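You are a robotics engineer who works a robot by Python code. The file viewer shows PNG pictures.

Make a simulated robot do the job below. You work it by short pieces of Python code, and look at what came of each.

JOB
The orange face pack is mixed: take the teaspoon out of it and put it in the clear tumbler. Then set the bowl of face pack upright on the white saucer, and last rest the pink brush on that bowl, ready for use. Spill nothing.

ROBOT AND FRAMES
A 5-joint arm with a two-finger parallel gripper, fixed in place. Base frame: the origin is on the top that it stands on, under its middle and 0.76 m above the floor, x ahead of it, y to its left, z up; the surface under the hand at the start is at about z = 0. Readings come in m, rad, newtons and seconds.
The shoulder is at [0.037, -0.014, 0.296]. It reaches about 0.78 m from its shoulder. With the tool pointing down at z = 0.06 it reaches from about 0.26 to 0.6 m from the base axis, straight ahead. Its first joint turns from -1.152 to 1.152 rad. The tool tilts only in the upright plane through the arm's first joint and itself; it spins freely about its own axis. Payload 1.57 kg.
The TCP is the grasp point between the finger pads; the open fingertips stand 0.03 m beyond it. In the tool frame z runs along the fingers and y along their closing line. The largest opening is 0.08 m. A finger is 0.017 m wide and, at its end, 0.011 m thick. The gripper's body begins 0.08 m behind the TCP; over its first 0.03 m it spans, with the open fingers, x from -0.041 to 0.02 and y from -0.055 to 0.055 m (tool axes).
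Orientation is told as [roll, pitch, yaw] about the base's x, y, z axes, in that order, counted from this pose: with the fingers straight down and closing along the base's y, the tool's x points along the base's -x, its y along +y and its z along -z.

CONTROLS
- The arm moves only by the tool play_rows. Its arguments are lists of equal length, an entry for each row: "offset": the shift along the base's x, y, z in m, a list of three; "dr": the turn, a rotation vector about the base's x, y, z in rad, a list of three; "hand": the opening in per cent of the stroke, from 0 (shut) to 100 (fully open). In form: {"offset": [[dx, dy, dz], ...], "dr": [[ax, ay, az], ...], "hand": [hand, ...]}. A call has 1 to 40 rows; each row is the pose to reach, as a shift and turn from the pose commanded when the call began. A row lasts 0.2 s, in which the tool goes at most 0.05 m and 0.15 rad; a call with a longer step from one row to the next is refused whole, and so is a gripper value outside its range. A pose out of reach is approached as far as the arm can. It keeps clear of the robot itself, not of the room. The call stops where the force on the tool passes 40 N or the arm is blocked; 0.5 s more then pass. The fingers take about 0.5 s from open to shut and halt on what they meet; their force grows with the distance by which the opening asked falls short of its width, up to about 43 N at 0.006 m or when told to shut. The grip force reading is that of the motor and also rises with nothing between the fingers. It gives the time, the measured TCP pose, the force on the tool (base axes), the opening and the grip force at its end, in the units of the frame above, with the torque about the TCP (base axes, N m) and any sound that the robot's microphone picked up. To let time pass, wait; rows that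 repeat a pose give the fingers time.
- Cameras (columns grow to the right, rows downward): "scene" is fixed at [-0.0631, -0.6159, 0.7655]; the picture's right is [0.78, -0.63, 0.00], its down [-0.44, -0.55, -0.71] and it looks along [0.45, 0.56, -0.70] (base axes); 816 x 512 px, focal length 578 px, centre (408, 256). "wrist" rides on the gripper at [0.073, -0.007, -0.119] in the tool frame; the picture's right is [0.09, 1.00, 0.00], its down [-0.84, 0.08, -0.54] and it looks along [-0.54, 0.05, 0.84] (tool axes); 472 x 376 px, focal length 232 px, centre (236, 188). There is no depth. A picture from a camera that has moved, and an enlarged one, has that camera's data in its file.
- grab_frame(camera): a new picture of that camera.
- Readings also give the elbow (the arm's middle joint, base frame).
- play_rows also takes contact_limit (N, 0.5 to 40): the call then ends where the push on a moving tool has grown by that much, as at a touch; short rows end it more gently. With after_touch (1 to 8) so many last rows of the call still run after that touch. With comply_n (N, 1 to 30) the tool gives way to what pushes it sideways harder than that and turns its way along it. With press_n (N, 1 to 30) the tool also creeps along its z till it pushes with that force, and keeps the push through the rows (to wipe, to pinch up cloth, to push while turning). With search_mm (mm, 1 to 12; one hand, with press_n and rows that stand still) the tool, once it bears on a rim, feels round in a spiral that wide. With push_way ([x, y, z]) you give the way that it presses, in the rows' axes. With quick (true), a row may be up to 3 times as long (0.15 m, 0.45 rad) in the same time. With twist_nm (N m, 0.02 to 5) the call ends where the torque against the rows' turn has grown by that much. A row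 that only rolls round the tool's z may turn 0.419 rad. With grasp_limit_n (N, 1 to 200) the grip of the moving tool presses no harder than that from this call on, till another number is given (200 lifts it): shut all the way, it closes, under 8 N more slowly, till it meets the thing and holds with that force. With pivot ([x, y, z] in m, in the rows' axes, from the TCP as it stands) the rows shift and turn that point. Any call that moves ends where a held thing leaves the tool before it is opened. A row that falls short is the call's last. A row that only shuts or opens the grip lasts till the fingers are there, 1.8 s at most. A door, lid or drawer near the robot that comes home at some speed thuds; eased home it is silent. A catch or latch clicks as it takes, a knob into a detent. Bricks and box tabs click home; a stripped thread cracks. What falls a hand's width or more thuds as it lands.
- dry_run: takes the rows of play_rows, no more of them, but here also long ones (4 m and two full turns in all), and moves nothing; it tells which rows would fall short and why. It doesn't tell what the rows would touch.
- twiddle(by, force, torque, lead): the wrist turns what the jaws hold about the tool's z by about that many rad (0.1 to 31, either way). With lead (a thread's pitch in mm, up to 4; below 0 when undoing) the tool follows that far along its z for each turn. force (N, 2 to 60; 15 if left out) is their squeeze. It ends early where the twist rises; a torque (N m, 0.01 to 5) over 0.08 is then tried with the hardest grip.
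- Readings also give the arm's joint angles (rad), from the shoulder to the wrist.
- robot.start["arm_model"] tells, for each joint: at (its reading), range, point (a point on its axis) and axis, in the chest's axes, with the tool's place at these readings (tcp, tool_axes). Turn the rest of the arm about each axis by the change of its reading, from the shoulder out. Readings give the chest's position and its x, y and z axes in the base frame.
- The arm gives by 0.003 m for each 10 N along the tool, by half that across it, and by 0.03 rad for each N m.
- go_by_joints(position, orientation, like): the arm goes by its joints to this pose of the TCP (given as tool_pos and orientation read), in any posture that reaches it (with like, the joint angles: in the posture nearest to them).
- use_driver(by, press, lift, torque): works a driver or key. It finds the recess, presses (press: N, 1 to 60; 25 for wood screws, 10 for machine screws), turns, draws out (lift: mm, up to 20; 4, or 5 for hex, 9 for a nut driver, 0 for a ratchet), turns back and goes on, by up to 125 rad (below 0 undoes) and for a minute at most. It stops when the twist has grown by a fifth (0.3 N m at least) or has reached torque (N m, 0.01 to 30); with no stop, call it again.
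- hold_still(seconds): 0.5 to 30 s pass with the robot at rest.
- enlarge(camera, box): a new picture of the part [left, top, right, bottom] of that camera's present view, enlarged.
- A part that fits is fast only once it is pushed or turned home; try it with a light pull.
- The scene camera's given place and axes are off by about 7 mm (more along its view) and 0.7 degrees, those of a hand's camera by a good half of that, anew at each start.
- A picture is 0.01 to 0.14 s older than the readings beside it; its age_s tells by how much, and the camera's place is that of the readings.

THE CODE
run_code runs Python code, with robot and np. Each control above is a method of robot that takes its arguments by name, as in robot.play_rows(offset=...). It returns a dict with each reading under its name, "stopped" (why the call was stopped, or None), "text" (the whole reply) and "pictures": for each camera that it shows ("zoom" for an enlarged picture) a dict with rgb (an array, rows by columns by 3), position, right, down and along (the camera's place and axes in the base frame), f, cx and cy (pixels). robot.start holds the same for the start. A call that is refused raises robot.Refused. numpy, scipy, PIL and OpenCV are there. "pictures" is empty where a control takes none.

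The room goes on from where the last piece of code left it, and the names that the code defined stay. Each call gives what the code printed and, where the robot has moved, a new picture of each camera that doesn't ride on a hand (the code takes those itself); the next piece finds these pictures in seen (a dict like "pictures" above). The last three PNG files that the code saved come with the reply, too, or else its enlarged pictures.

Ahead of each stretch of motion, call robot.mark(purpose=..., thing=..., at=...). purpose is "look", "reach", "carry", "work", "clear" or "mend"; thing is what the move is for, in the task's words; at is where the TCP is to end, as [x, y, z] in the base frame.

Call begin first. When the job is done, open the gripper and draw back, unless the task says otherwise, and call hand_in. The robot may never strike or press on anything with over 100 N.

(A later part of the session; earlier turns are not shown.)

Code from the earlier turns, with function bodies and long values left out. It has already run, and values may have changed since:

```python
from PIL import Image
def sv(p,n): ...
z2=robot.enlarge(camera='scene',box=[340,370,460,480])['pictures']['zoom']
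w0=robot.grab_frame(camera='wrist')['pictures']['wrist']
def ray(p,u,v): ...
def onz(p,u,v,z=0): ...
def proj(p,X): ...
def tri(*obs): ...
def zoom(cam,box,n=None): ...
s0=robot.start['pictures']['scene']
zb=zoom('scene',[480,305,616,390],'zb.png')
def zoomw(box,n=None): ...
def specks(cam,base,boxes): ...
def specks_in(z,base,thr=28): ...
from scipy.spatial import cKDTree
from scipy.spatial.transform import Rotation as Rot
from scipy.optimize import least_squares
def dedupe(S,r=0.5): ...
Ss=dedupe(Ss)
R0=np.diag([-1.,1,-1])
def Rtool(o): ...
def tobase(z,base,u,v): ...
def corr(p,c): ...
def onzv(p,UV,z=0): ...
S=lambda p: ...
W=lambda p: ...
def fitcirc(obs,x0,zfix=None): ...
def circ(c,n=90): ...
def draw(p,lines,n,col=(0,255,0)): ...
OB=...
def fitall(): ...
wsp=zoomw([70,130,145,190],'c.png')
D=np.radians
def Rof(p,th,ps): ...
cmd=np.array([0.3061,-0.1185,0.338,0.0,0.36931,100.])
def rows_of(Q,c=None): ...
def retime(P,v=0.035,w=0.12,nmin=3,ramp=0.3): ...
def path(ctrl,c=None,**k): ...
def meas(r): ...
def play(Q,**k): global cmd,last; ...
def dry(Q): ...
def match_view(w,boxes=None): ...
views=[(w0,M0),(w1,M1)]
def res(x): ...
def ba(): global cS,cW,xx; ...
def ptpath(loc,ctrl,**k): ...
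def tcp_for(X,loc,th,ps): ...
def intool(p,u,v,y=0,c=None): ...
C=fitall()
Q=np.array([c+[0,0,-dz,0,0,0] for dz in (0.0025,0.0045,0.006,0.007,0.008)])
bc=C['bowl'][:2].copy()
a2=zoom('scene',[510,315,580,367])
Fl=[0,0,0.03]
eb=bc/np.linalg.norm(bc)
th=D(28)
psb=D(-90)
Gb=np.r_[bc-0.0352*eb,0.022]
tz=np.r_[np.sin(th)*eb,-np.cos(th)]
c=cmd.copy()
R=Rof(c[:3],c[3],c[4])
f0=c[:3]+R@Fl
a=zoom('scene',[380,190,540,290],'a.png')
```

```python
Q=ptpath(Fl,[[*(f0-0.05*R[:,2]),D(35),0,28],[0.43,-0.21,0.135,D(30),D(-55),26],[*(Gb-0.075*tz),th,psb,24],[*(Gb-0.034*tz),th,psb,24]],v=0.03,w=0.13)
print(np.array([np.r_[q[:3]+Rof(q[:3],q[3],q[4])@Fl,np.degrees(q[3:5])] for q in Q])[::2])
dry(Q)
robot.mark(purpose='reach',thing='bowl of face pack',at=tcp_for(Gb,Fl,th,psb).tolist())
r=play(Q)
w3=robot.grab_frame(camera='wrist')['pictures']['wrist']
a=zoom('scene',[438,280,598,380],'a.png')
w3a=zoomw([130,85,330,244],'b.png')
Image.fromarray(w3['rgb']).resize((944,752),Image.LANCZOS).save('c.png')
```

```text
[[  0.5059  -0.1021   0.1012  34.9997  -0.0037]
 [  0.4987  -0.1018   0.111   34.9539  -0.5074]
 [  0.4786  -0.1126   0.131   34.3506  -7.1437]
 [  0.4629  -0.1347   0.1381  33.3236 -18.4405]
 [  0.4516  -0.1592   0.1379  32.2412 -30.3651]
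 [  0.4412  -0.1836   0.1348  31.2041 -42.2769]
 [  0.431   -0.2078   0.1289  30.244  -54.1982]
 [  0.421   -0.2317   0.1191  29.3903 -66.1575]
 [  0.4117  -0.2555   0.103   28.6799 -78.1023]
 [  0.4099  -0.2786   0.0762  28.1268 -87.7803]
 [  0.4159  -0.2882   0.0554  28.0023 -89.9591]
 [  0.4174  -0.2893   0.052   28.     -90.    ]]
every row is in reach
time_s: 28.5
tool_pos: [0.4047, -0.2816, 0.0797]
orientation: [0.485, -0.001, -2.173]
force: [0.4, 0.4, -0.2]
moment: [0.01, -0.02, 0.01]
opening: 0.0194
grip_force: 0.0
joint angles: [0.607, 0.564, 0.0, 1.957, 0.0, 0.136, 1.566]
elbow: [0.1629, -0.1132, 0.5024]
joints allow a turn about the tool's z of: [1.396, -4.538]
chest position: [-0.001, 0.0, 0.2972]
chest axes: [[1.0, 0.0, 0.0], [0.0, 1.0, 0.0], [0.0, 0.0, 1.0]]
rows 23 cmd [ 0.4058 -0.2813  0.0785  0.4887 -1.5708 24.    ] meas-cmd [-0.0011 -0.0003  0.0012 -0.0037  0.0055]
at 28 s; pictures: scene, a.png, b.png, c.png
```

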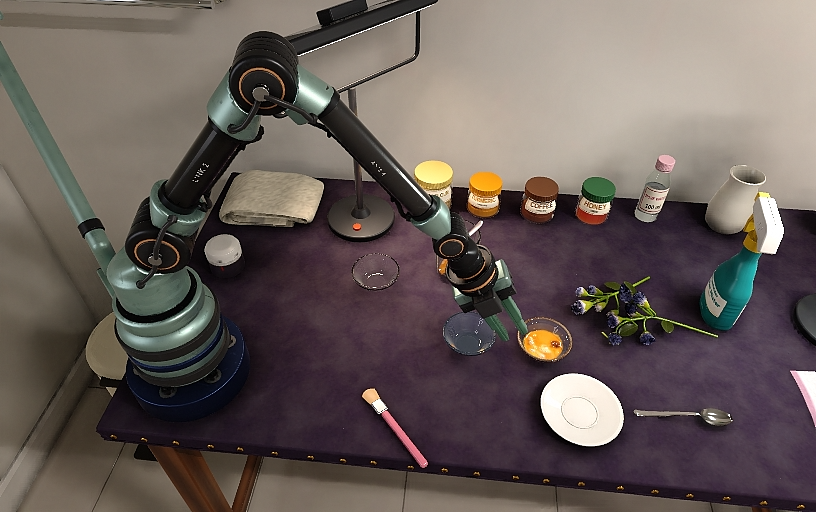

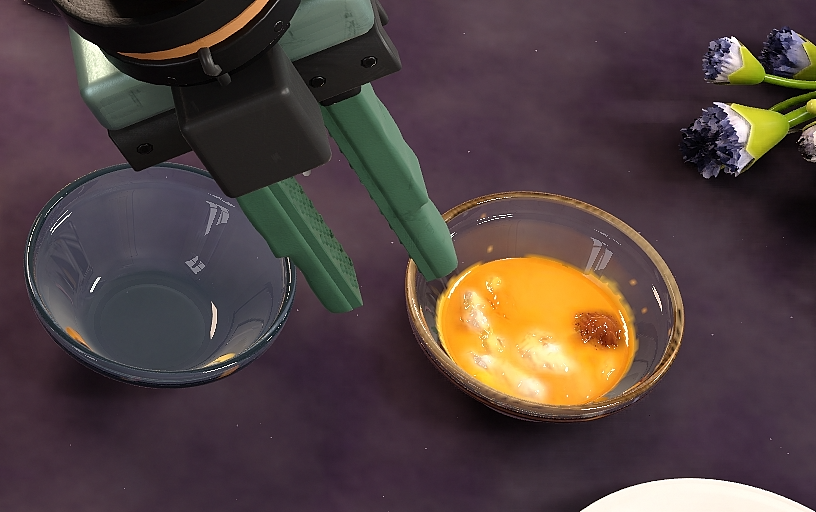

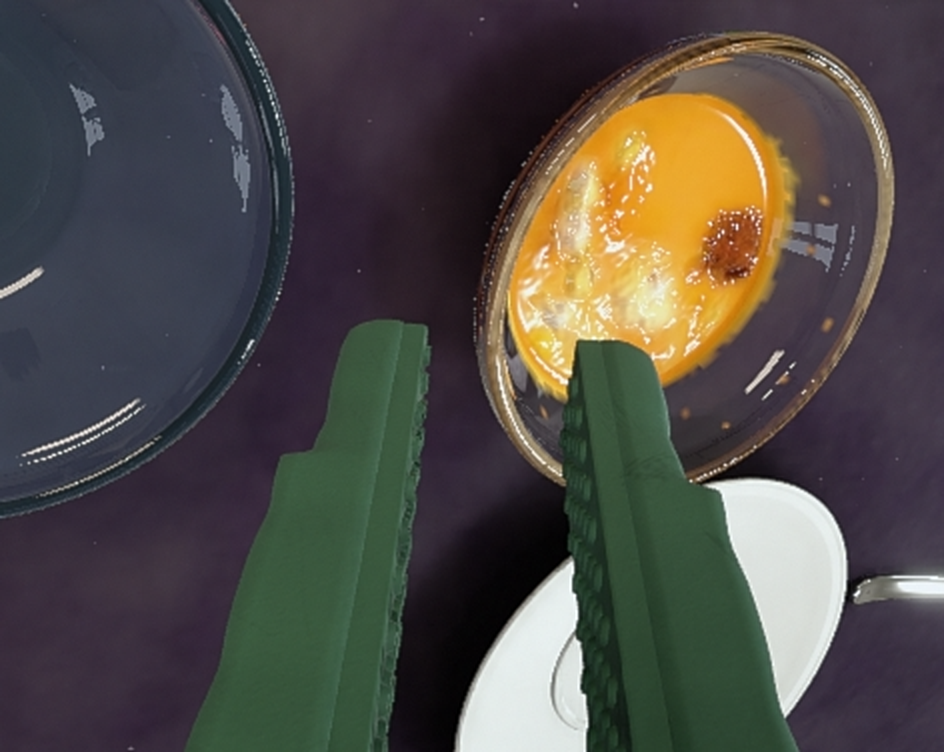

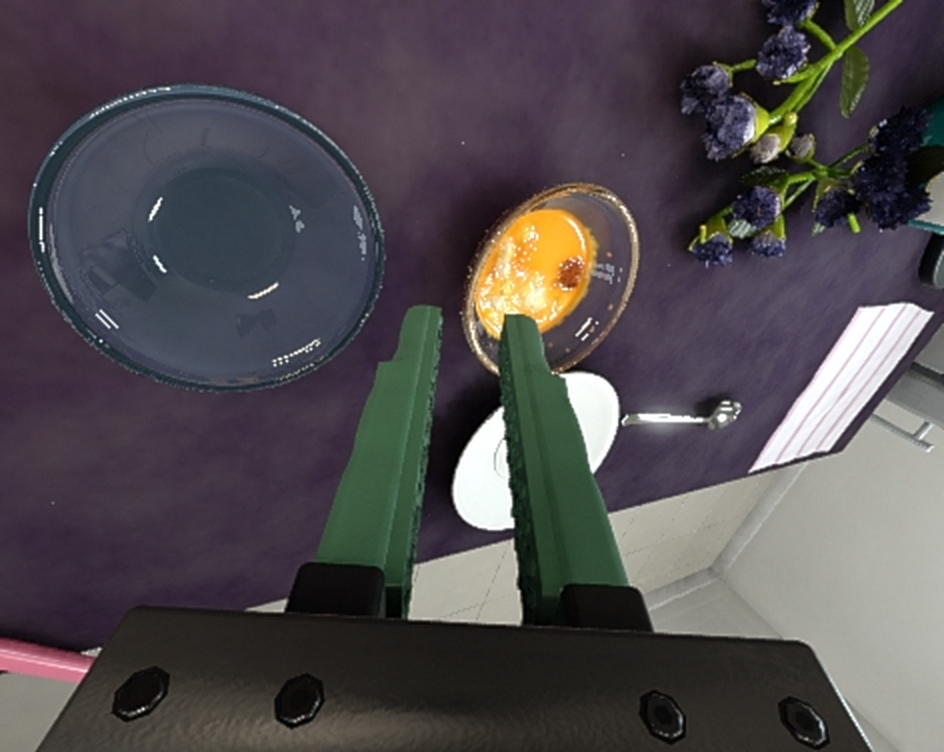

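```python
M3=match_view(w3,[[x,y,x+110,y+88] for x in (0,90,180,270) for y in (0,78,156,220)]);views.append((w3,M3));ba()
OB['bowl'].append((w3a,'W',[(760,33),(830,55),(875,110),(894,190),(880,290),(835,375),(780,436),(720,477),(555,482),(510,437)]))
C=fitall()
bl,e=fitcirc([(W(w3a),[(230,2),(270,80),(294,190),(285,280),(245,375),(170,453),(80,501),(5,519)]),(W(w3),np.array([(28,220),(60,133),(170,84),(290,111),(70,335),(220,392)])/2),(S(a),[(25,262),(60,190),(130,162),(296,270),(270,343),(170,388),(70,352)])],[0.375,-0.23,0.034,0.04]);print(bl,e)
R=Rof(cmd[:3],cmd[3],cmd[4]);Tg=tcp_for(Gb,Fl,th,psb)
for nm,c_ in (('bowl',C['bowl']),('liq',C['liq']),('blue',bl)):
    P=(circ(c_,721)-Tg)@R;m=(np.abs(P[:,0])<0.0085)&(np.abs(P[:,1])<0.045);P=P[m];P=P[np.argsort(P[:,0])];print(nm,P[[0,len(P)//2,-1]])
bc=C['bowl'][:2].copy()
draw(W(w3a),[circ(bl)]+[circ([*bc,z,r_]) for z,r_ in [(0.0333,0.043),(0.024,0.0385),(0.0157,0.034)]],'c.png')
```

```text
matched 43 92 (np.float64(31.919489103878814), np.float64(0.0), np.float64(-0.002)) 0.0001276061149376575
[-0.0002 -0.0089 -0.008  -0.008   0.0039  0.0027  0.0008 -0.0036  0.008
  0.0012  0.002  -0.0029 -0.0003 -0.0003 -0.0003  0.0006 -0.0009 -0.0005
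  0.0001 -0.      0.0011 -0.0006  0.      0.     -0.      0.0009 -0.0007
 -0.0003  0.0004 -0.0002 -0.     -0.     -0.0003  0.0004  0.0005  0.0006
  0.0001 -0.0008  0.      0.0004]
[-0.3  0.  -0.3  0.2 -0.5 -0.3 -0.5 -0.2 -0.3 -0.5 -0.3 -0.2 -0.  -1.8
 -1.  -0.8  0.4  0.3  0.3 -1.2  1.6  0.2  0.3 -0.5 -0.3 -0.2 -0.3  0.6
 -1.8 -1.   0.1 -0.   1.1 -0.6  0.   0.  -0.   0.9 -0.7 -0.3  0.8 -0.4
 -0.1 -0.  -0.3  0.4  1.   1.1  0.1 -0.8  0.   0.4]
[0.0008 0.0005 0.0012 0.0003 0.001  0.0008 0.0003 0.0005 0.0005 0.0006
 0.0009 0.001  0.0007 0.0008 0.0002 0.0003]
bowl [ 0.4597 -0.3184  0.0328  0.0431] 0.00038
liq [ 0.4603 -0.3183  0.0147  0.0302] 0.00048
saucer [ 0.4172 -0.4315  0.0161  0.0601] 0.00052
well [ 0.4169 -0.4311  0.0041  0.0269] 0.00036
tum [ 0.4733 -0.0943  0.0905  0.0403] 0.00044
tumb [ 0.4724 -0.0949  0.0108  0.0328] 0.00073
[ 0.3745 -0.2333  0.0313  0.0436] 0.0006406098077418583
bowl [[-0.0081 -0.001   0.0172]
 [ 0.0001 -0.0018  0.0168]
 [ 0.0083 -0.0011  0.0172]]
liq [[-0.0083  0.0028  0.0397]
 [ 0.      0.0016  0.0391]
 [ 0.0084  0.0025  0.0395]]
blue [[-0.0083 -0.041  -0.0023]
 [-0.0003 -0.0358  0.0004]
 [ 0.0083 -0.0324  0.0023]]
at 28 s; pictures: c.png
```

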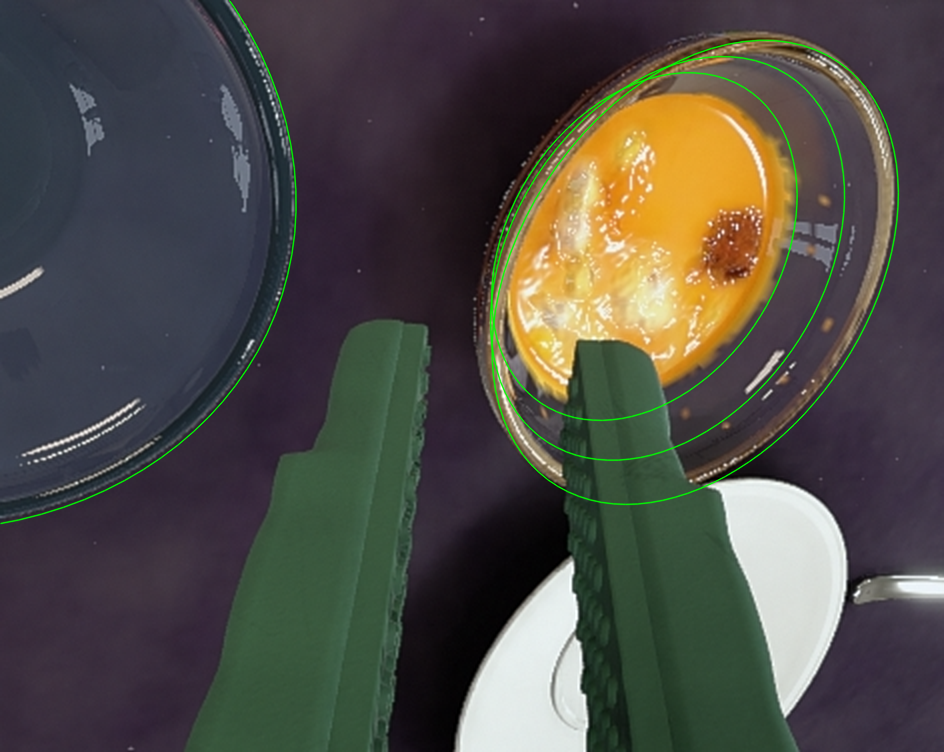

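```python
th=D(26.5);eb=bc/np.linalg.norm(bc)
Gb=np.r_[bc-0.0358*eb,0.0215];tz=np.r_[np.sin(th)*eb,-np.cos(th)]
Q=ptpath(Fl,[[*Gb,th,psb,20]],v=0.012)
Q=np.vstack([Q,[[*Q[-1,:5],0]]])
robot.mark(purpose='reach',thing='bowl of face pack',at=Q[-1,:3].tolist())
r=play(Q,grasp_limit_n=30)
a=zoom('scene',[470,295,606,380],'a.png')
w4a=zoomw([150,105,350,264],'b.png')
draw(S(a),[circ(C['bowl'])],'c.png')
```

```text
time_s: 31.1
tool_pos: [0.4185, -0.2904, 0.0485]
orientation: [0.463, -0.003, -2.171]
force: [-0.8, -0.3, 0.4]
moment: [0.03, 0.03, 0.01]
opening: 0.0047
grip_force: 25.8
joint angles: [0.606, 0.702, 0.0, 1.845, 0.0, 0.131, 1.567]
elbow: [0.1826, -0.1277, 0.4773]
joints allow a turn about the tool's z of: [1.396, -4.538]
chest position: [-0.001, 0.0, 0.2972]
chest axes: [[1.0, 0.0, 0.0], [0.0, 1.0, 0.0], [0.0, 0.0, 1.0]]
rows 6 cmd [ 0.4193 -0.2904  0.0483  0.4625 -1.5708  0.    ] meas-cmd [-0.0008 -0.      0.0002  0.0005  0.0071]
at 31 s; pictures: scene, a.png, b.png, c.png
```

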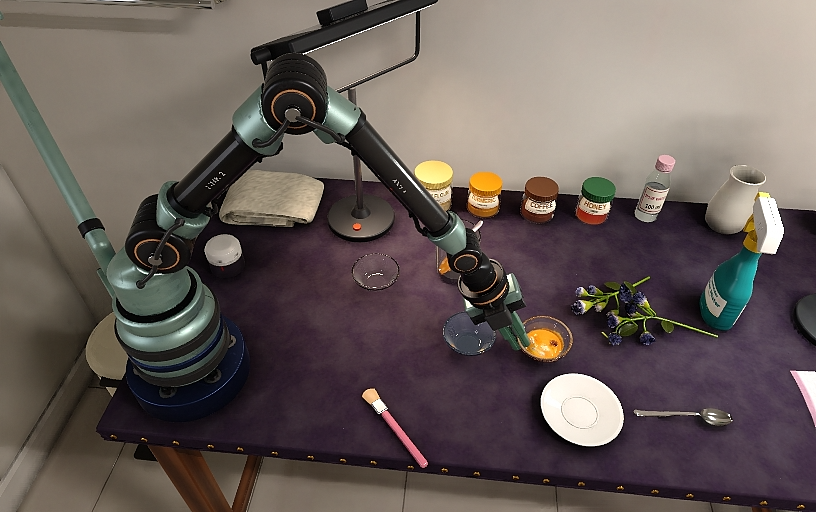

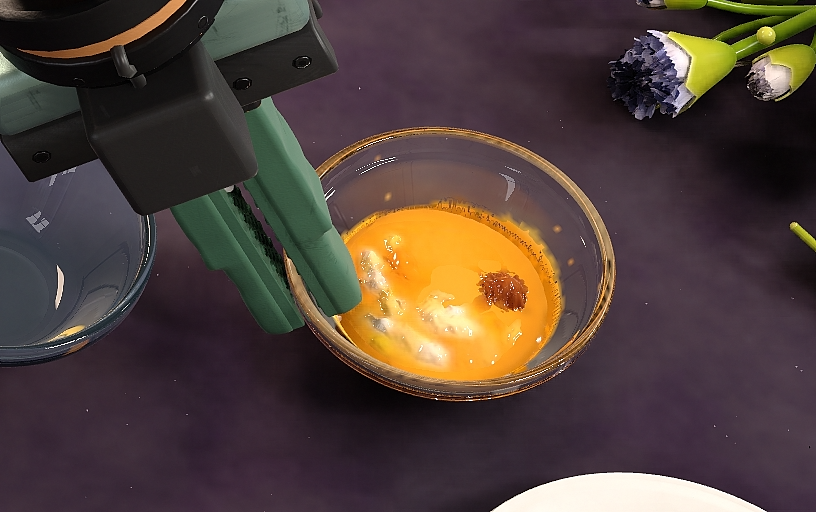

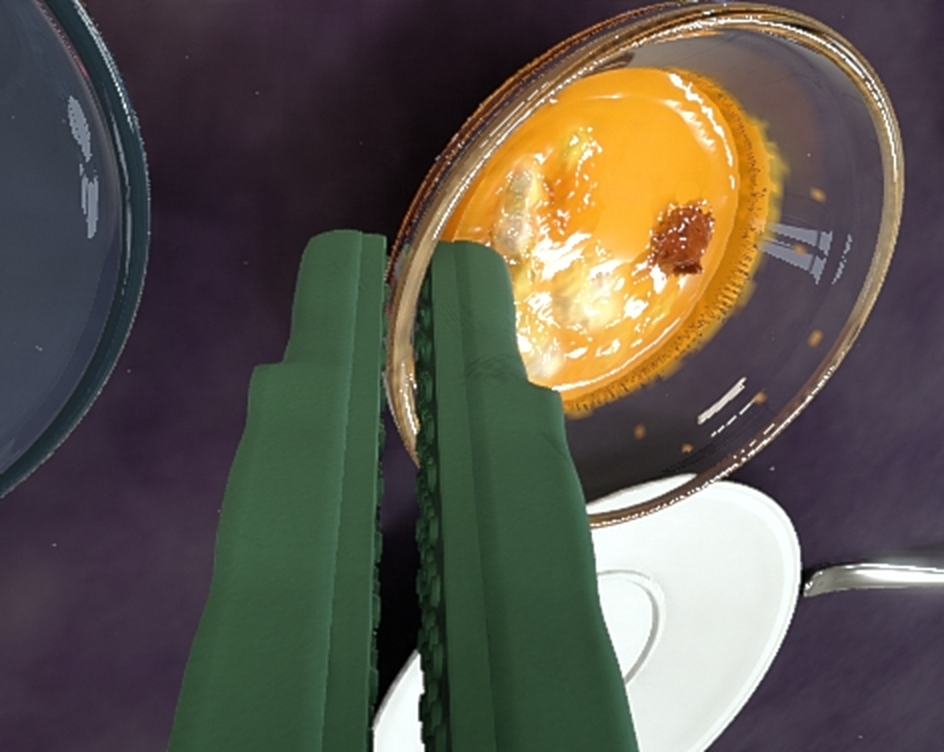

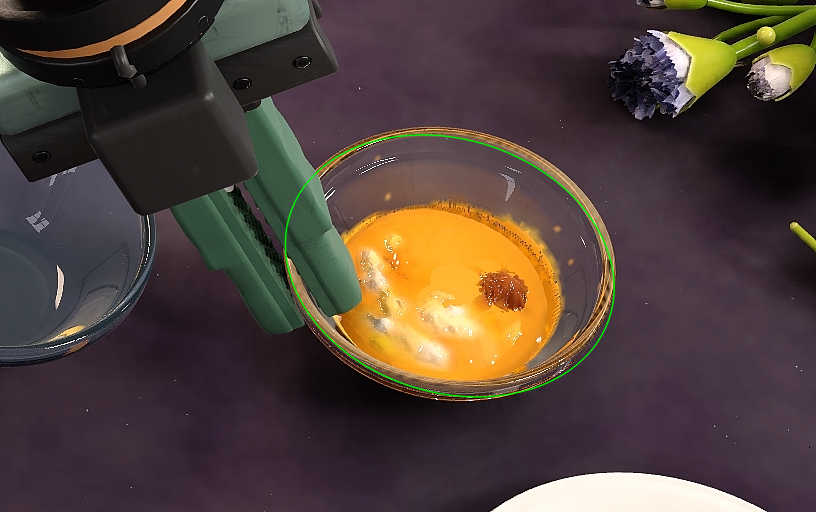

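```python
def circ3(x,r=0.0431,n=720):
    t=np.linspace(0,2*np.pi,n);P=np.stack([r*np.cos(t),r*np.sin(t),0*t],1)
    return Rot.from_rotvec([x[3],x[4],0]).apply(P)+x[:3]
def fit3(obs,x0,r0=0.0431):
    def f(x):
        n=Rot.from_rotvec([x[3],x[4],0]).apply([0,0,1]);o=[]
        for p,uv in obs:
            for u,v in uv:
                a_,d=ray(p,u,v);X=a_+d*((x[:3]-a_)@n)/(d@n);o.append(np.linalg.norm(X-x[:3])-r0)
        return np.array(o)
    so=least_squares(f,x0,x_scale=[.01,.01,.01,.1,.1]);n=Rot.from_rotvec([*so.x[3:5],0]).apply([0,0,1]);e=so.x[:2]/np.linalg.norm(so.x[:2])
    print(so.x,'rms',np.sqrt((so.fun**2).mean()).round(5),'lean out',np.degrees(n[:2]@e).round(1),'lean left',np.degrees(n[:2]@[-e[1],e[0]]).round(1))
    return so.x
Wv=lambda p,i:corr(W(p),xx[16+6*i:22+6*i])
# reference: untouched bowl, same kind of points
x0=fit3([(S(zb),OB['bowl'][0][2][:10]),(Wv(w3a,3),OB['bowl'][3][2])],np.r_[C['bowl'][:3],0,0])
xb=fit3([(S(a),[(285,258),(316,169),(360,140),(430,127),(500,138),(560,171),(600,217),(617,272),(603,324),(570,362)]),(Wv(w4a,3),[(760,3),(830,29),(880,88),(905,185),(893,285),(850,373),(790,440),(700,495),(600,526),(417,468)])],np.r_[C['bowl'][:3],0,0])
```

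```text
[ 0.4595 -0.3183  0.0333 -0.0218 -0.0025] rms 0.00034 lean out -0.8 lean left 0.9
[ 0.4581 -0.3187  0.0372 -0.0924 -0.1313] rms 0.00097 lean out -9.2 lean left 0.0
at 31 s; pictures: none, as the robot has not moved
```

```python
print('before',tri((S(zb),492,182),(Wv(w3a,3),811,251)),tri((S(zb),506,214),(Wv(w3a,3),827,324)))
print('now',tri((S(a),557,229),(Wv(w4a,3),799,250)),tri((S(a),570,262),(Wv(w4a,3),815,338)))
a=zoom('scene',[470,295,606,380],'a.png')
w4a=zoomw([150,105,350,264])
draw(S(a),[circ3(xb)],'b.png');draw(Wv(w4a,3),[circ3(xb)],'c.png')
```

```text
before (array([ 0.4857, -0.3308,  0.0303]), [0.0019, 0.0019]) (array([ 0.4788, -0.3419,  0.0359]), [0.0001, 0.0001])
now (array([ 0.4859, -0.3313,  0.0368]), [0.0014, 0.0014]) (array([ 0.4786, -0.3423,  0.0425]), [0.0007, 0.0007])
at 31 s; pictures: a.png, b.png, c.png
```

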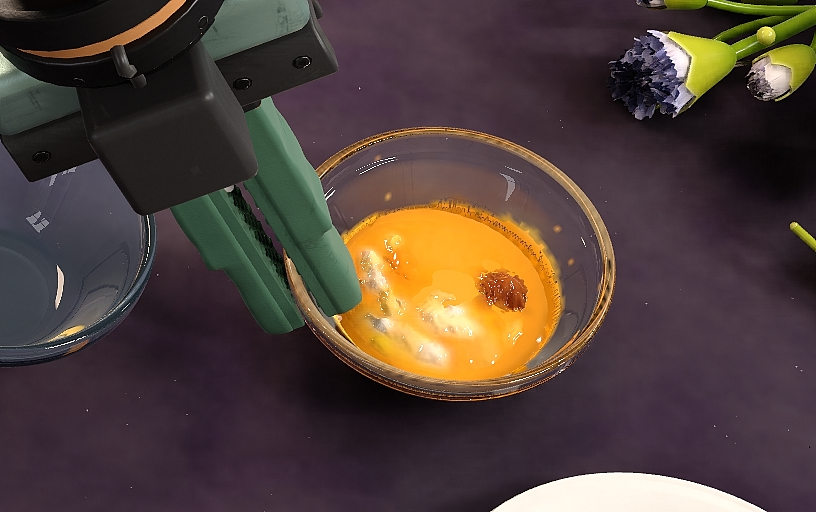

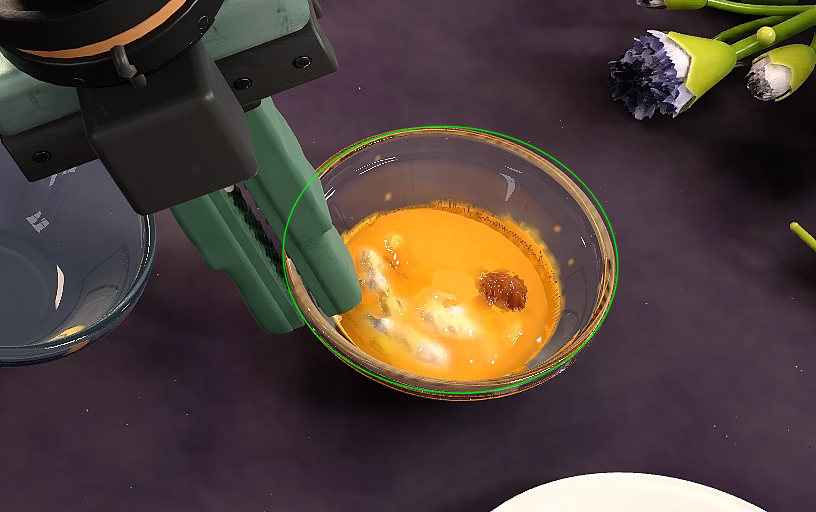

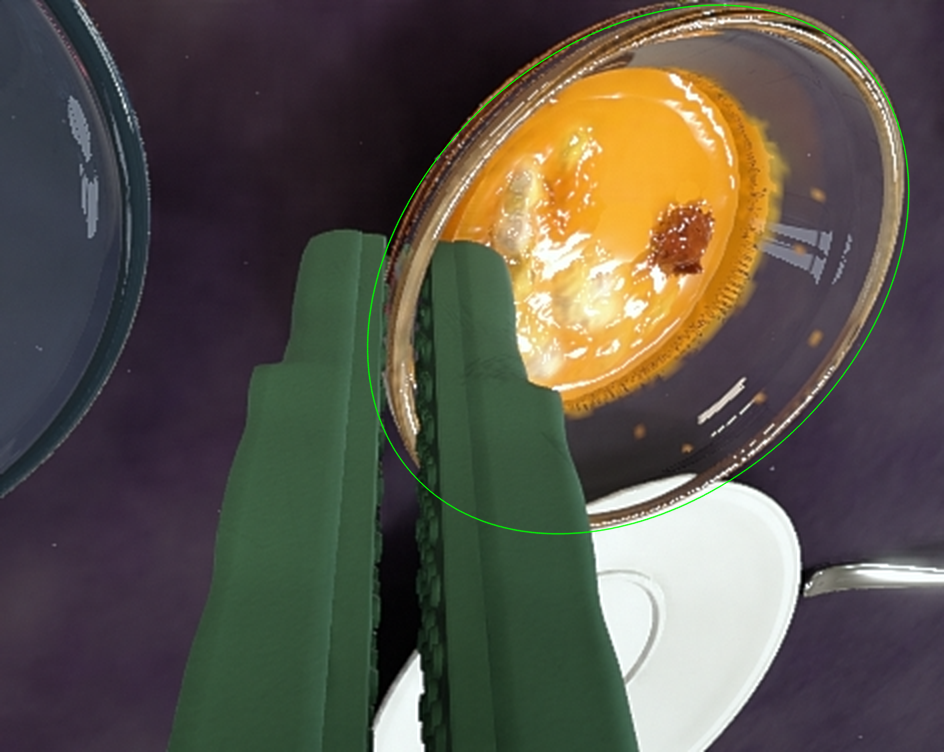

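```python
xb=fit3([(S(a),[(285,258),(316,169),(360,140),(430,127),(500,138),(560,171),(600,217),(617,272),(603,324),(570,362)]),(Wv(w4a,3),[(760,3),(830,29),(880,88),(905,185),(893,285),(850,373),(790,440),(700,495),(600,526),(417,468)])],np.r_[C['bowl'][:3],0,0],0.0422)
R=Rof(cmd[:3],cmd[3],cmd[4])
Bl=R.T@(np.r_[bc+0.0022*eb,0.0035]-cmd[:3]);print(Bl)
sc=np.array([0.4169,-0.4313]);th2=D(20.5)
Q=ptpath(Bl,[[*(bc+0.0022*eb),0.040,th2,psb,0],[*sc,0.042,th2,psb,0],[*sc,0.013,th2,psb,0]],v=0.014)
print(np.array([np.r_[q[:3]+Rof(q[:3],q[3],q[4])@Bl,np.degrees(q[3:5])] for q in Q]))
dry(Q)
robot.mark(purpose='carry',thing='bowl of face pack',at=tcp_for([*sc,0.004],Bl,th2,psb).tolist())
r=play(Q)
a=zoom('scene',[510,350,670,450],'a.png')
w5a=zoomw([150,105,350,264],'b.png')
```

```text
[ 0.4584 -0.3189  0.0383 -0.0782 -0.1204] rms 0.00114 lean out -8.2 lean left -0.3
[-0.      0.026   0.0631]
[[  0.4616  -0.3196   0.0039  26.4315 -90.    ]
 [  0.4615  -0.3197   0.0066  25.9932 -90.    ]
 [  0.4611  -0.3206   0.0127  24.9826 -90.    ]
 [  0.4597  -0.3244   0.0217  23.5145 -90.    ]
 [  0.4563  -0.3327   0.0305  22.1032 -90.    ]
 [  0.4517  -0.3442   0.0363  21.1819 -90.    ]
 [  0.4466  -0.357    0.0395  20.698  -90.    ]
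 [  0.4413  -0.3704   0.0408  20.5135 -90.    ]
 [  0.4359  -0.3838   0.041   20.5    -90.    ]
 [  0.4305  -0.3972   0.04    20.5    -90.    ]
 [  0.4253  -0.4103   0.0373  20.5    -90.    ]
 [  0.4206  -0.4221   0.0316  20.5    -90.    ]
 [  0.4178  -0.4291   0.0233  20.5    -90.    ]
 [  0.417   -0.4311   0.0165  20.5    -90.    ]
 [  0.4169  -0.4313   0.0135  20.5    -90.    ]
 [  0.4169  -0.4313   0.013   20.5    -90.    ]]
every row is in reach
time_s: 34.7
tool_pos: [0.384, -0.3981, 0.0623]
orientation: [0.363, -0.001, -2.368]
force: [0.1, -0.3, -0.8]
moment: [0.03, 0.04, 0.02]
opening: 0.0047
grip_force: 26.1
joint angles: [0.803, 0.81, 0.0, 1.531, 0.0, 0.438, 1.566]
elbow: [0.1697, -0.1741, 0.4565]
joints allow a turn about the tool's z of: [1.396, -4.538]
chest position: [-0.001, 0.0, 0.2972]
chest axes: [[1.0, 0.0, 0.0], [0.0, 1.0, 0.0], [0.0, 0.0, 1.0]]
rows 16 cmd [ 0.3846 -0.3979  0.063   0.3578 -1.5708  0.    ] meas-cmd [-0.0006 -0.0002 -0.0007  0.0052  0.0062]
at 35 s; pictures: scene, a.png, b.png
```

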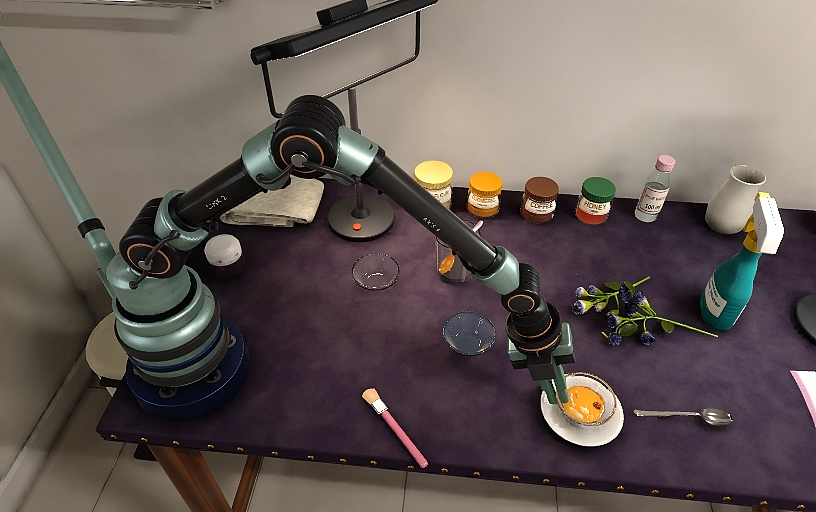

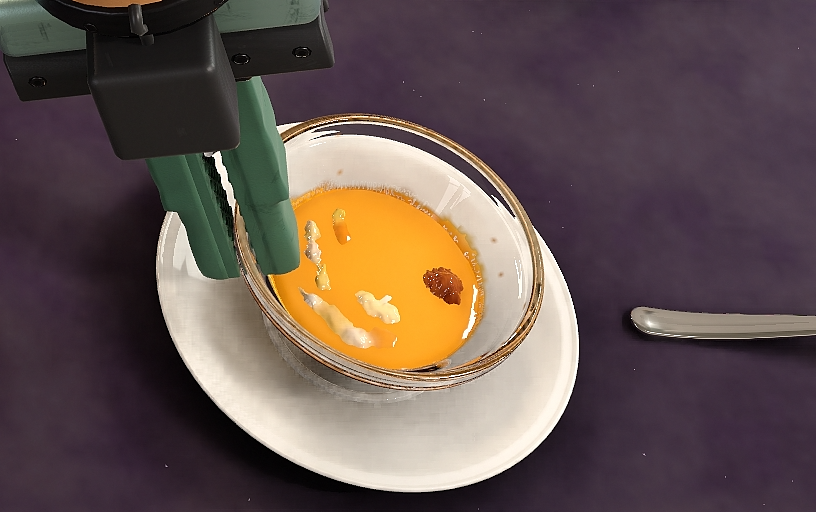

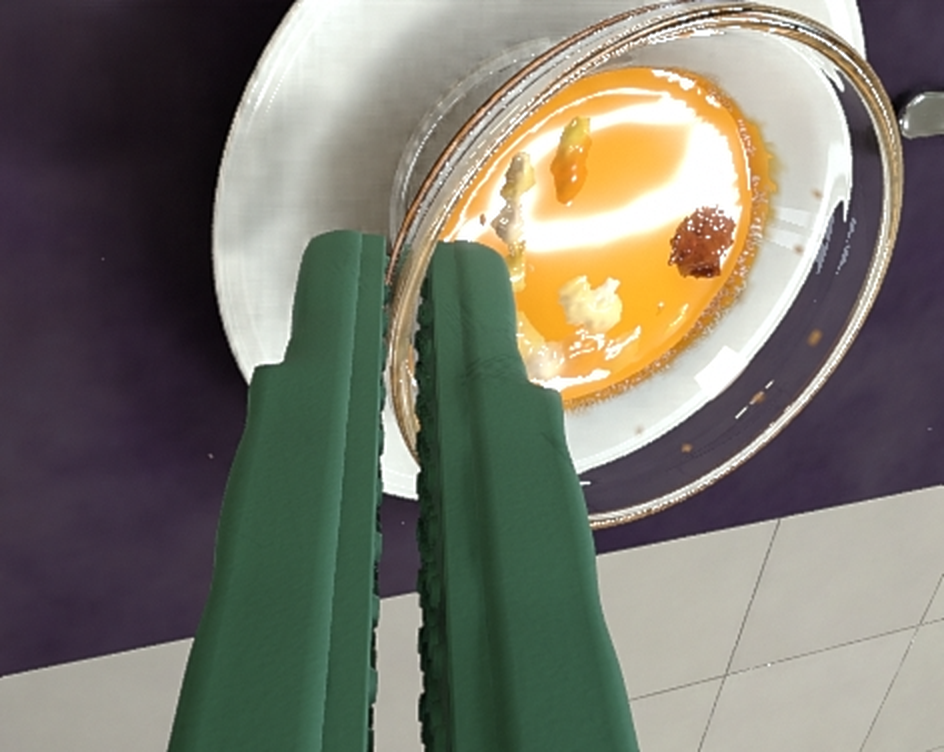

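```python
xb=fit3([(S(a),[(282,133),(320,117),(360,113),(420,126),(480,162),(525,215),(545,280),(535,325),(505,358)]),(Wv(w5a,3),[(760,3),(830,29),(880,88),(903,185),(891,285),(848,373),(790,440),(700,497),(600,528),(417,468)])],np.r_[sc,0.046,0,0],0.0428)
draw(S(a),[circ(C['saucer']),circ(C['well']),circ([*sc,0.046,0.043])],'c.png')
```

```text
[ 0.4164 -0.4317  0.0468 -0.0395 -0.0111] rms 0.00082 lean out -2.1 lean left 1.1
at 35 s; pictures: c.png
```

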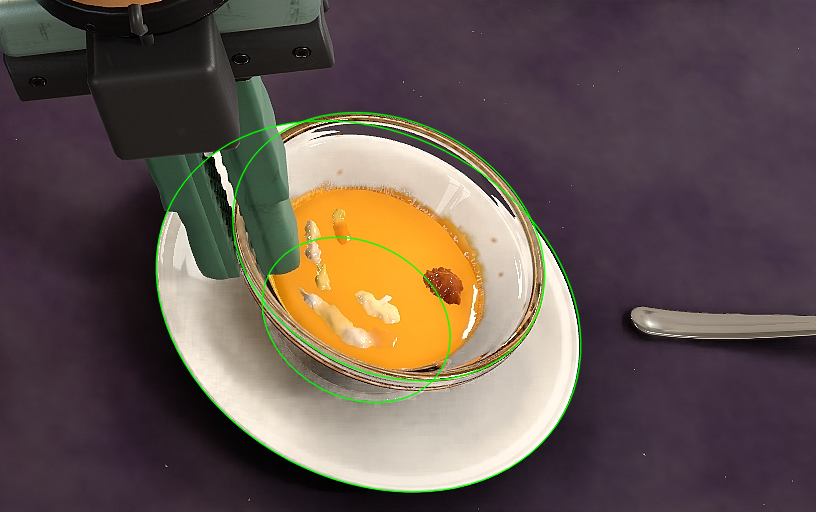

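```python
Q=np.array([[*tcp_for([*sc,z],Bl,D(t),psb),D(t),psb,0] for z,t in [(0.0105,19.8),(0.008,19.1),(0.0062,18.8),(0.005,18.8),(0.004,18.8),(0.0032,18.8),(0.0024,18.8),(0.0016,18.8)]])
r=play(Q,contact_limit=2.5)
a=zoom('scene',[510,350,670,450],'a.png')
w6a=zoomw([150,105,350,264],'b.png')
```

```text
time_s: 36.9
tool_pos: [0.3844, -0.3986, 0.0562]
orientation: [0.328, 0.001, -2.375]
force: [-0.4, 0.1, 0.2]
moment: [-0.02, 0.02, -0.04]
opening: 0.0049
grip_force: 26.1
joint angles: [0.803, 0.845, 0.0, 1.478, 0.0, 0.49, 1.571]
elbow: [0.1735, -0.1793, 0.4492]
joints allow a turn about the tool's z of: [1.396, -4.538]
chest position: [-0.001, 0.0, 0.2972]
chest axes: [[1.0, 0.0, 0.0], [0.0, 1.0, 0.0], [0.0, 0.0, 1.0]]
stopped in row 6: the force on the tool changed by as much as was asked; the commanded pose now lies on the row's line, as far along as the tool got
rows 8 cmd [ 0.3844 -0.3986  0.0562  0.328  -1.5718  0.    ] meas-cmd [0. 0. 0. 0. 0.]
at 37 s; pictures: scene, a.png, b.png
```

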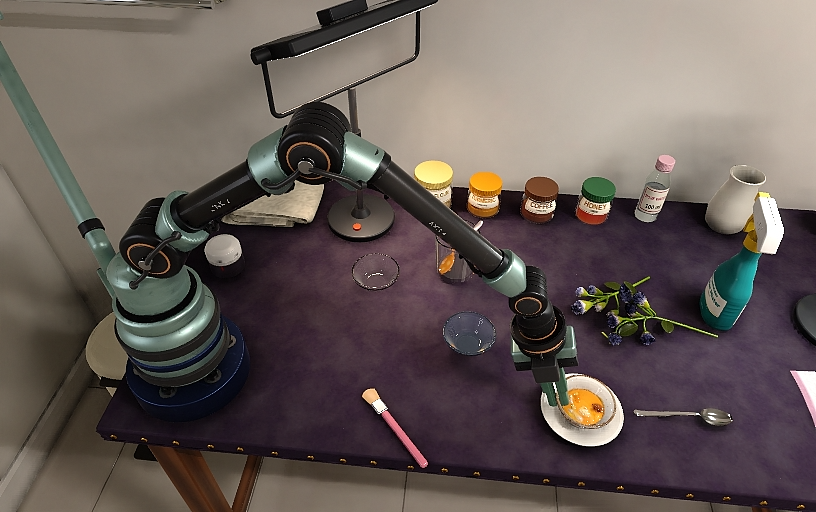

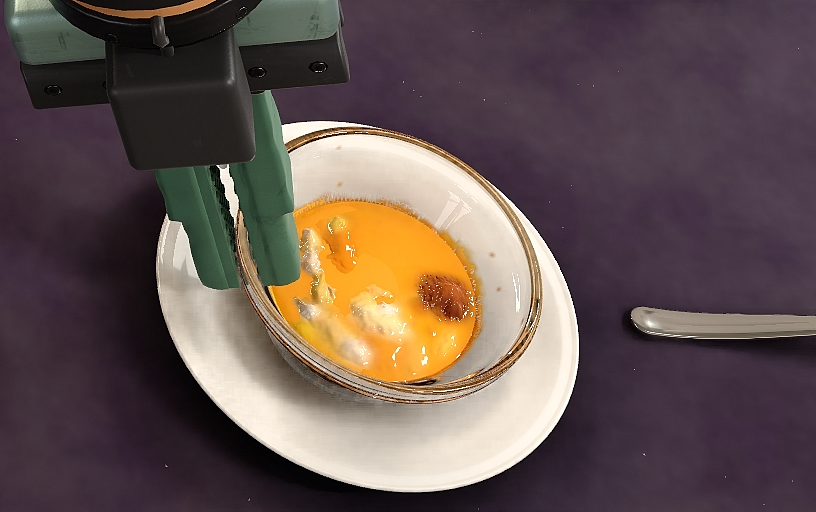

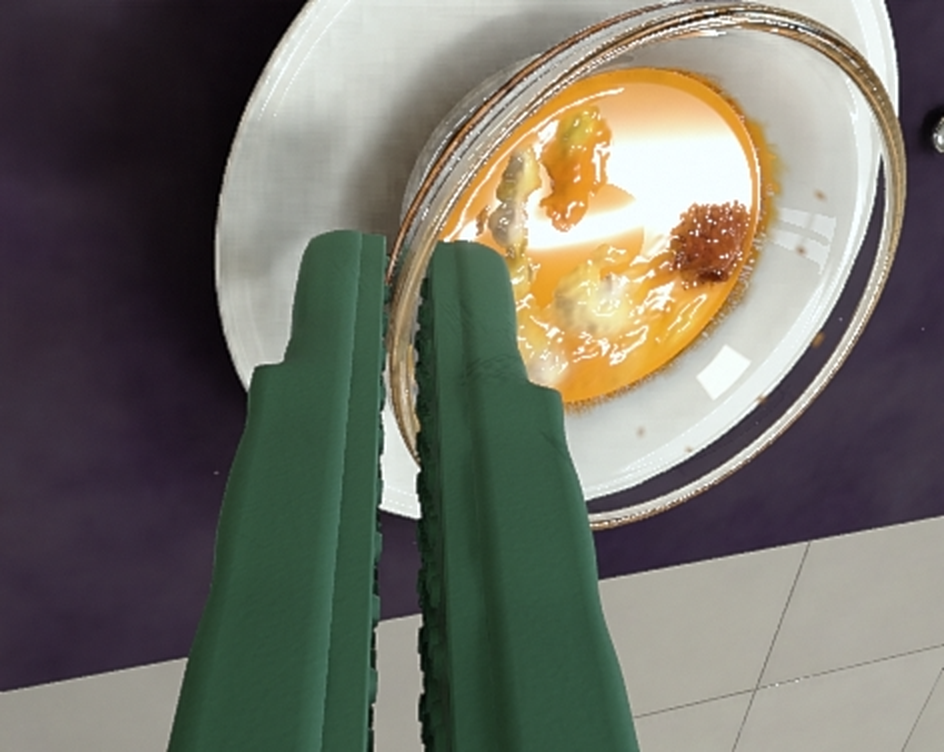

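```python
be=onz(S(z2),524,450,0.006);bh=onz(S(z2),333,196,0.006);bt=onz(S(z2),257,92,0.006)
ub=(bh-be)/np.linalg.norm(bh-be);gb=bh-0.034*ub
psr=np.arctan2(ub[1],ub[0])-np.pi-np.arctan2(gb[1],gb[0]);print(be,bh,bt,gb,np.degrees(psr))
c=cmd.copy();R=Rof(c[:3],c[3],c[4]);f0=c[:3]+R@Fl
robot.mark(purpose='clear',thing='bowl of face pack',at=c[:3].tolist())
r=play(np.array([[*c[:5],19]]))
if not r['stopped'] and r['opening']>0.012:
    Q=ptpath(Fl,[[*(f0-0.022*R[:,2]),c[3],c[4],19],[*(f0-0.06*R[:,2]),c[3],c[4],20],[gb[0]+0.01,gb[1]-0.005,0.09,0,psr,36],[gb[0],gb[1],0.04,0,psr,36]],v=0.028,w=0.12)
    print(np.array([np.r_[q[:3]+Rof(q[:3],q[3],q[4])@Fl,np.degrees(q[3:5])] for q in Q])[::2])
    dry(Q)
    robot.mark(purpose='reach',thing='pink brush',at=[gb[0],gb[1],0.032])
    r=play(Q)
    w7=robot.grab_frame(camera='wrist')['pictures']['wrist']
    ab=zoom('scene',[510,350,670,450],'a.png')
    w7a=zoomw([110,0,360,199],'b.png')
    a=zoom('scene',[320,375,480,475],'c.png')
```

```text
[ 0.1825 -0.3509  0.006 ] [ 0.1894 -0.2482  0.006 ] [ 0.1931 -0.2021  0.006 ] [ 0.1871 -0.2821  0.006 ] -37.41968818219877
time_s: 37.4
tool_pos: [0.3844, -0.3986, 0.0562]
orientation: [0.328, 0.001, -2.375]
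force: [0.0, -0.5, 0.5]
mean force: [0.12, 0.14, 0.29]
moment: [0.03, 0.03, -0.01]
opening: 0.0158
grip_force: 0.0
joint angles: [0.803, 0.845, 0.0, 1.478, 0.0, 0.489, 1.571]
elbow: [0.1735, -0.1793, 0.4492]
joints allow a turn about the tool's z of: [1.396, -4.538]
chest position: [-0.001, 0.0, 0.2972]
chest axes: [[1.0, 0.0, 0.0], [0.0, 1.0, 0.0], [0.0, 0.0, 1.0]]
rows 1 cmd [ 0.3844 -0.3986  0.0562  0.328  -1.5718 19.    ] meas-cmd [0. 0. 0. 0. 0.]
[[  0.3909  -0.4053   0.0288  18.7931 -90.0549]
 [  0.3858  -0.4      0.0503  18.7931 -90.0549]
 [  0.3569  -0.3801   0.0806  16.5141 -83.6719]
 [  0.3089  -0.3518   0.0864  11.622  -69.9704]
 [  0.2602  -0.3237   0.0868   6.5963 -55.8945]
 [  0.2133  -0.2967   0.0748   1.9841 -42.9766]
 [  0.1892  -0.2832   0.0475   0.0578 -37.5815]
 [  0.1871  -0.2821   0.04     0.     -37.4197]]
every row is in reach
time_s: 40.7
tool_pos: [0.1876, -0.2831, 0.0718]
orientation: [0.004, -0.002, -1.639]
force: [-0.3, 0.2, -0.4]
moment: [-0.01, 0.0, 0.03]
opening: 0.0288
grip_force: 0.0
joint angles: [0.983, 0.367, 0.0, 2.203, 0.0, 0.571, 0.654]
elbow: [0.0864, -0.1297, 0.5295]
joints allow a turn about the tool's z of: [2.269, -3.665]
chest position: [-0.001, 0.0, 0.2972]
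chest axes: [[1.0, 0.0, 0.0], [0.0, 1.0, 0.0], [0.0, 0.0, 1.0]]
rows 15 cmd [ 0.1871 -0.2821  0.07    0.     -0.6531 36.    ] meas-cmd [ 0.0005 -0.001   0.0018  0.004  -0.0003]
at 41 s; pictures: scene, a.png, b.png, c.png
```

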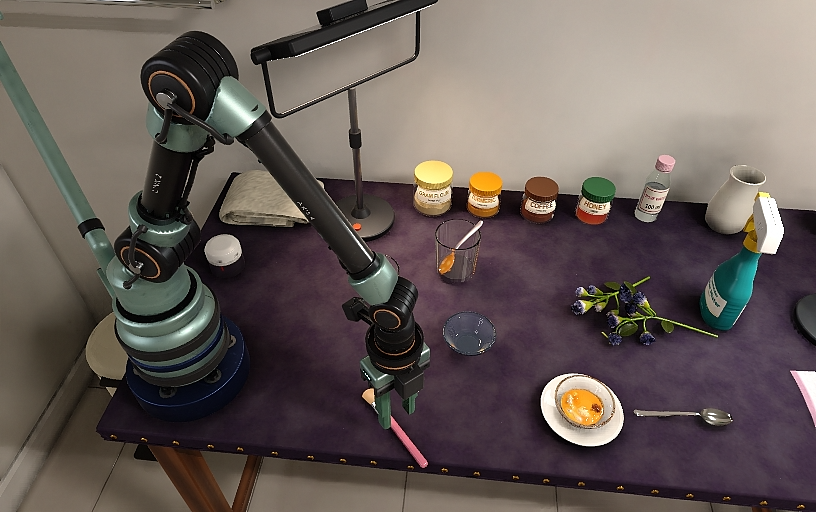

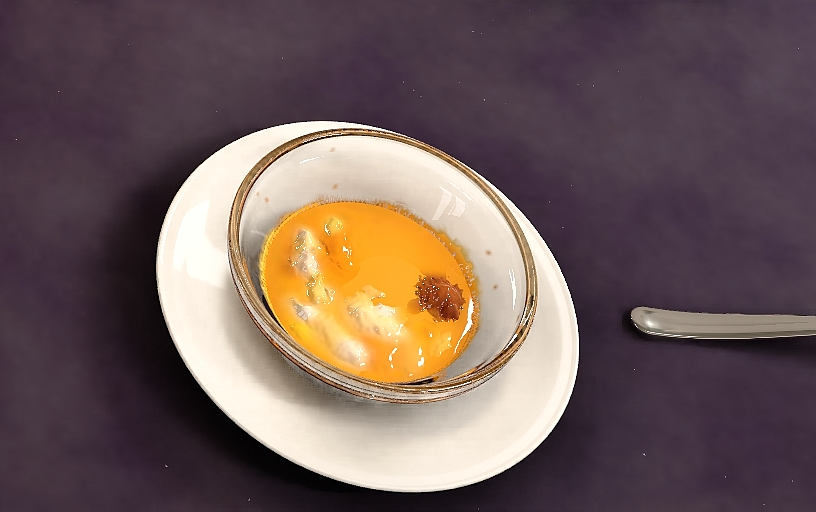

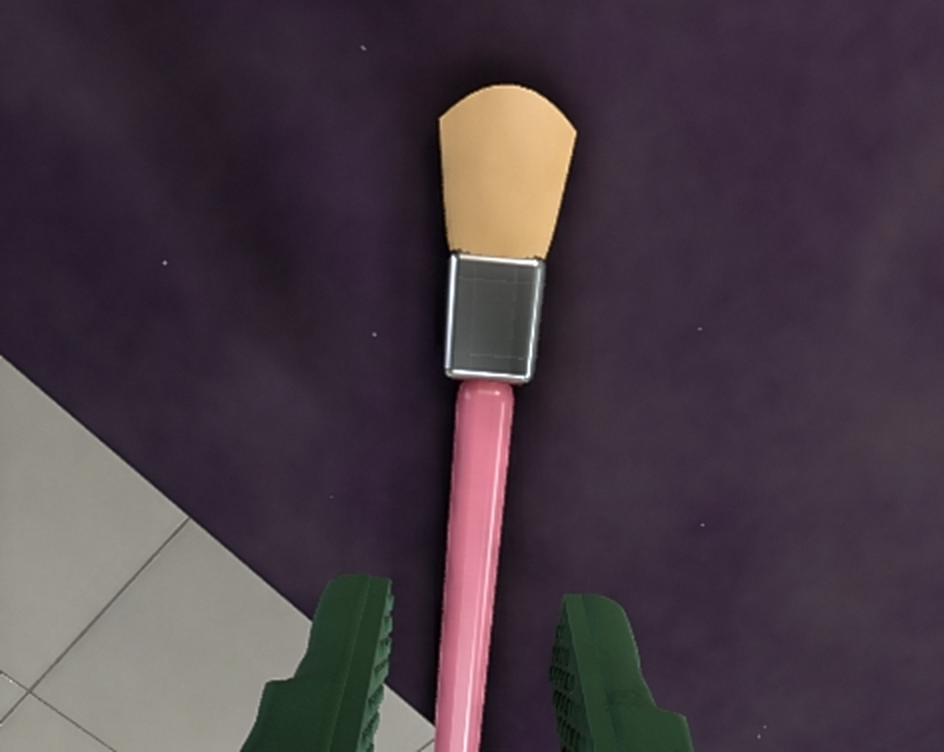

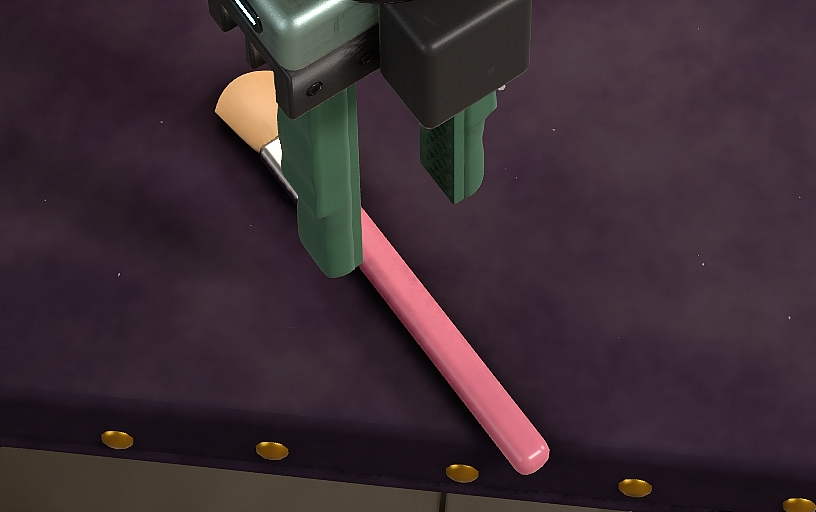

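```python
print(tri((S(z2),232,124),(W(w7a),439,120)),tri((S(z2),291,87),(W(w7a),577,132)))
for uv in [(457,400),(514,404),(441,640),(490,644),(435,745),(481,748),(508,84),(497,256),(487,380)]: print(uv,onz(W(w7a),*uv,0.0055))
B=onzv(S(s0),Ss)[:,:2];tr=cKDTree(B)
for uv in [(363,47),(165,263),(374,334),(700,329),(702,524)]:
    X=onz(W(w7a),*uv)[:2];d,j=tr.query(X);print(X,B[j]-X,tri((S(s0),*Ss[j,:2]),(W(w7a),*uv))[0][2])
cb2,e=fitcirc([(S(ab),[(228,235),(238,191),(270,151),(345,128),(410,140),(470,171),(515,220),(538,290),(528,335),(500,367)])],[*sc,0.037,0.043],zfix=0.0375);print(cb2,e)
draw(S(ab),[circ(cb2)],'c.png')
```

```text
(array([ 0.1804, -0.206 ,  0.0045]), [0.0003, 0.0003]) (array([ 0.2036, -0.2071,  0.0048]), [0.0002, 0.0002])
(457, 400) [ 0.1844 -0.2512  0.0055]
(514, 404) [ 0.1955 -0.2517  0.0055]
(441, 640) [ 0.1817 -0.3041  0.0055]
(490, 644) [ 0.1928 -0.3048  0.0055]
(435, 745) [ 0.1804 -0.3332  0.0055]
(481, 748) [ 0.1917 -0.3338  0.0055]
(508, 84) [ 0.1919 -0.2009  0.0055]
(497, 256) [ 0.1912 -0.2261  0.0055]
(487, 380) [ 0.1901 -0.2474  0.0055]
[ 0.1678 -0.1964] [-0.0008 -0.    ] -0.0009347024303199414
[ 0.1299 -0.2295] [-0.001  0.   ] -0.0008353015523903225
[ 0.1681 -0.2407] [-0.0007  0.    ] -0.00046440880907482073
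[ 0.2308 -0.238 ] [-0.0004  0.    ] -7.068455661732335e-05
[ 0.2378 -0.2771] [-0.0002 -0.0005] -0.0005934249205301979
[ 0.4171 -0.4314 -1.7706  0.0429] 0.00023710537031131743
at 41 s; pictures: c.png
```

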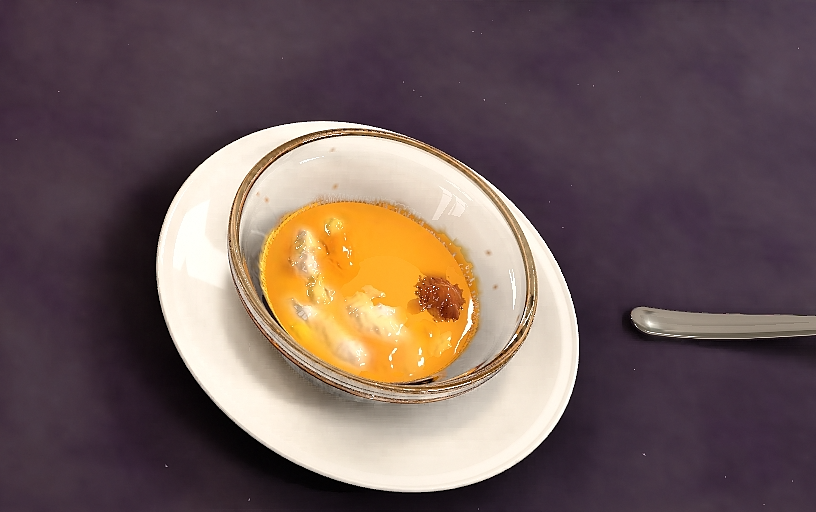

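```python
am=robot.start['arm_model']
def fk(q):
    p=np.array(am['tcp'])
    for i in (6,5,3,1,0):
        o=np.array(am['point'][i]);p=o+Rot.from_rotvec(np.array(am['axis'][i])*(q[i]-am['at'][i])).apply(p-o)
    return p+[0,0,0.2965]
camloc=R0.T@(w0['position']-[0.3061,-0.1185,0.338])
R=Rof(cmd[:3],cmd[3],cmd[4])
est=np.array([fk(r['joint angles']),r['tool_pos'],w7['position']-R@camloc]);print(est)
cmd[:3]=est.mean(0)
gb=np.array([0.1884,-0.279,0.0315]);psr=D(87.0)-np.pi-np.arctan2(gb[1],gb[0])
robot.mark(purpose='reach',thing='pink brush',at=gb.tolist())
Q=path([[gb[0],gb[1],0.05,0,psr,33],[*gb,0,psr,30]],v=0.012)
r=play(Q,contact_limit=4)
a=zoom('scene',[330,385,466,470],'a.png')
w8a=zoomw([170,100,300,204],'b.png')
print(fk(r['joint angles']),w8a['position']-R@camloc)
```

```text
[[ 0.1877 -0.2817  0.072 ]
 [ 0.1876 -0.2831  0.0718]
 [ 0.1873 -0.2817  0.0709]]
time_s: 42.8
tool_pos: [0.1894, -0.2793, 0.0312]
orientation: [0.001, -0.001, -1.619]
force: [0.0, 0.0, -1.0]
moment: [0.01, -0.03, -0.02]
opening: 0.0257
grip_force: 0.1
joint angles: [0.976, 0.508, 0.0, 2.19, 0.0, 0.443, 0.646]
elbow: [0.1016, -0.1535, 0.509]
joints allow a turn about the tool's z of: [2.269, -3.665]
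chest position: [-0.001, 0.0, 0.2972]
chest axes: [[1.0, 0.0, 0.0], [0.0, 1.0, 0.0], [0.0, 0.0, 1.0]]
rows 5 cmd [ 0.1884 -0.279   0.0315  0.     -0.6463 30.    ] meas-cmd [ 0.001  -0.0003 -0.0003  0.0014  0.0022]
[ 0.1892 -0.2797  0.0321] [ 0.1877 -0.2785  0.0316]
at 43 s; pictures: scene, a.png, b.png
```

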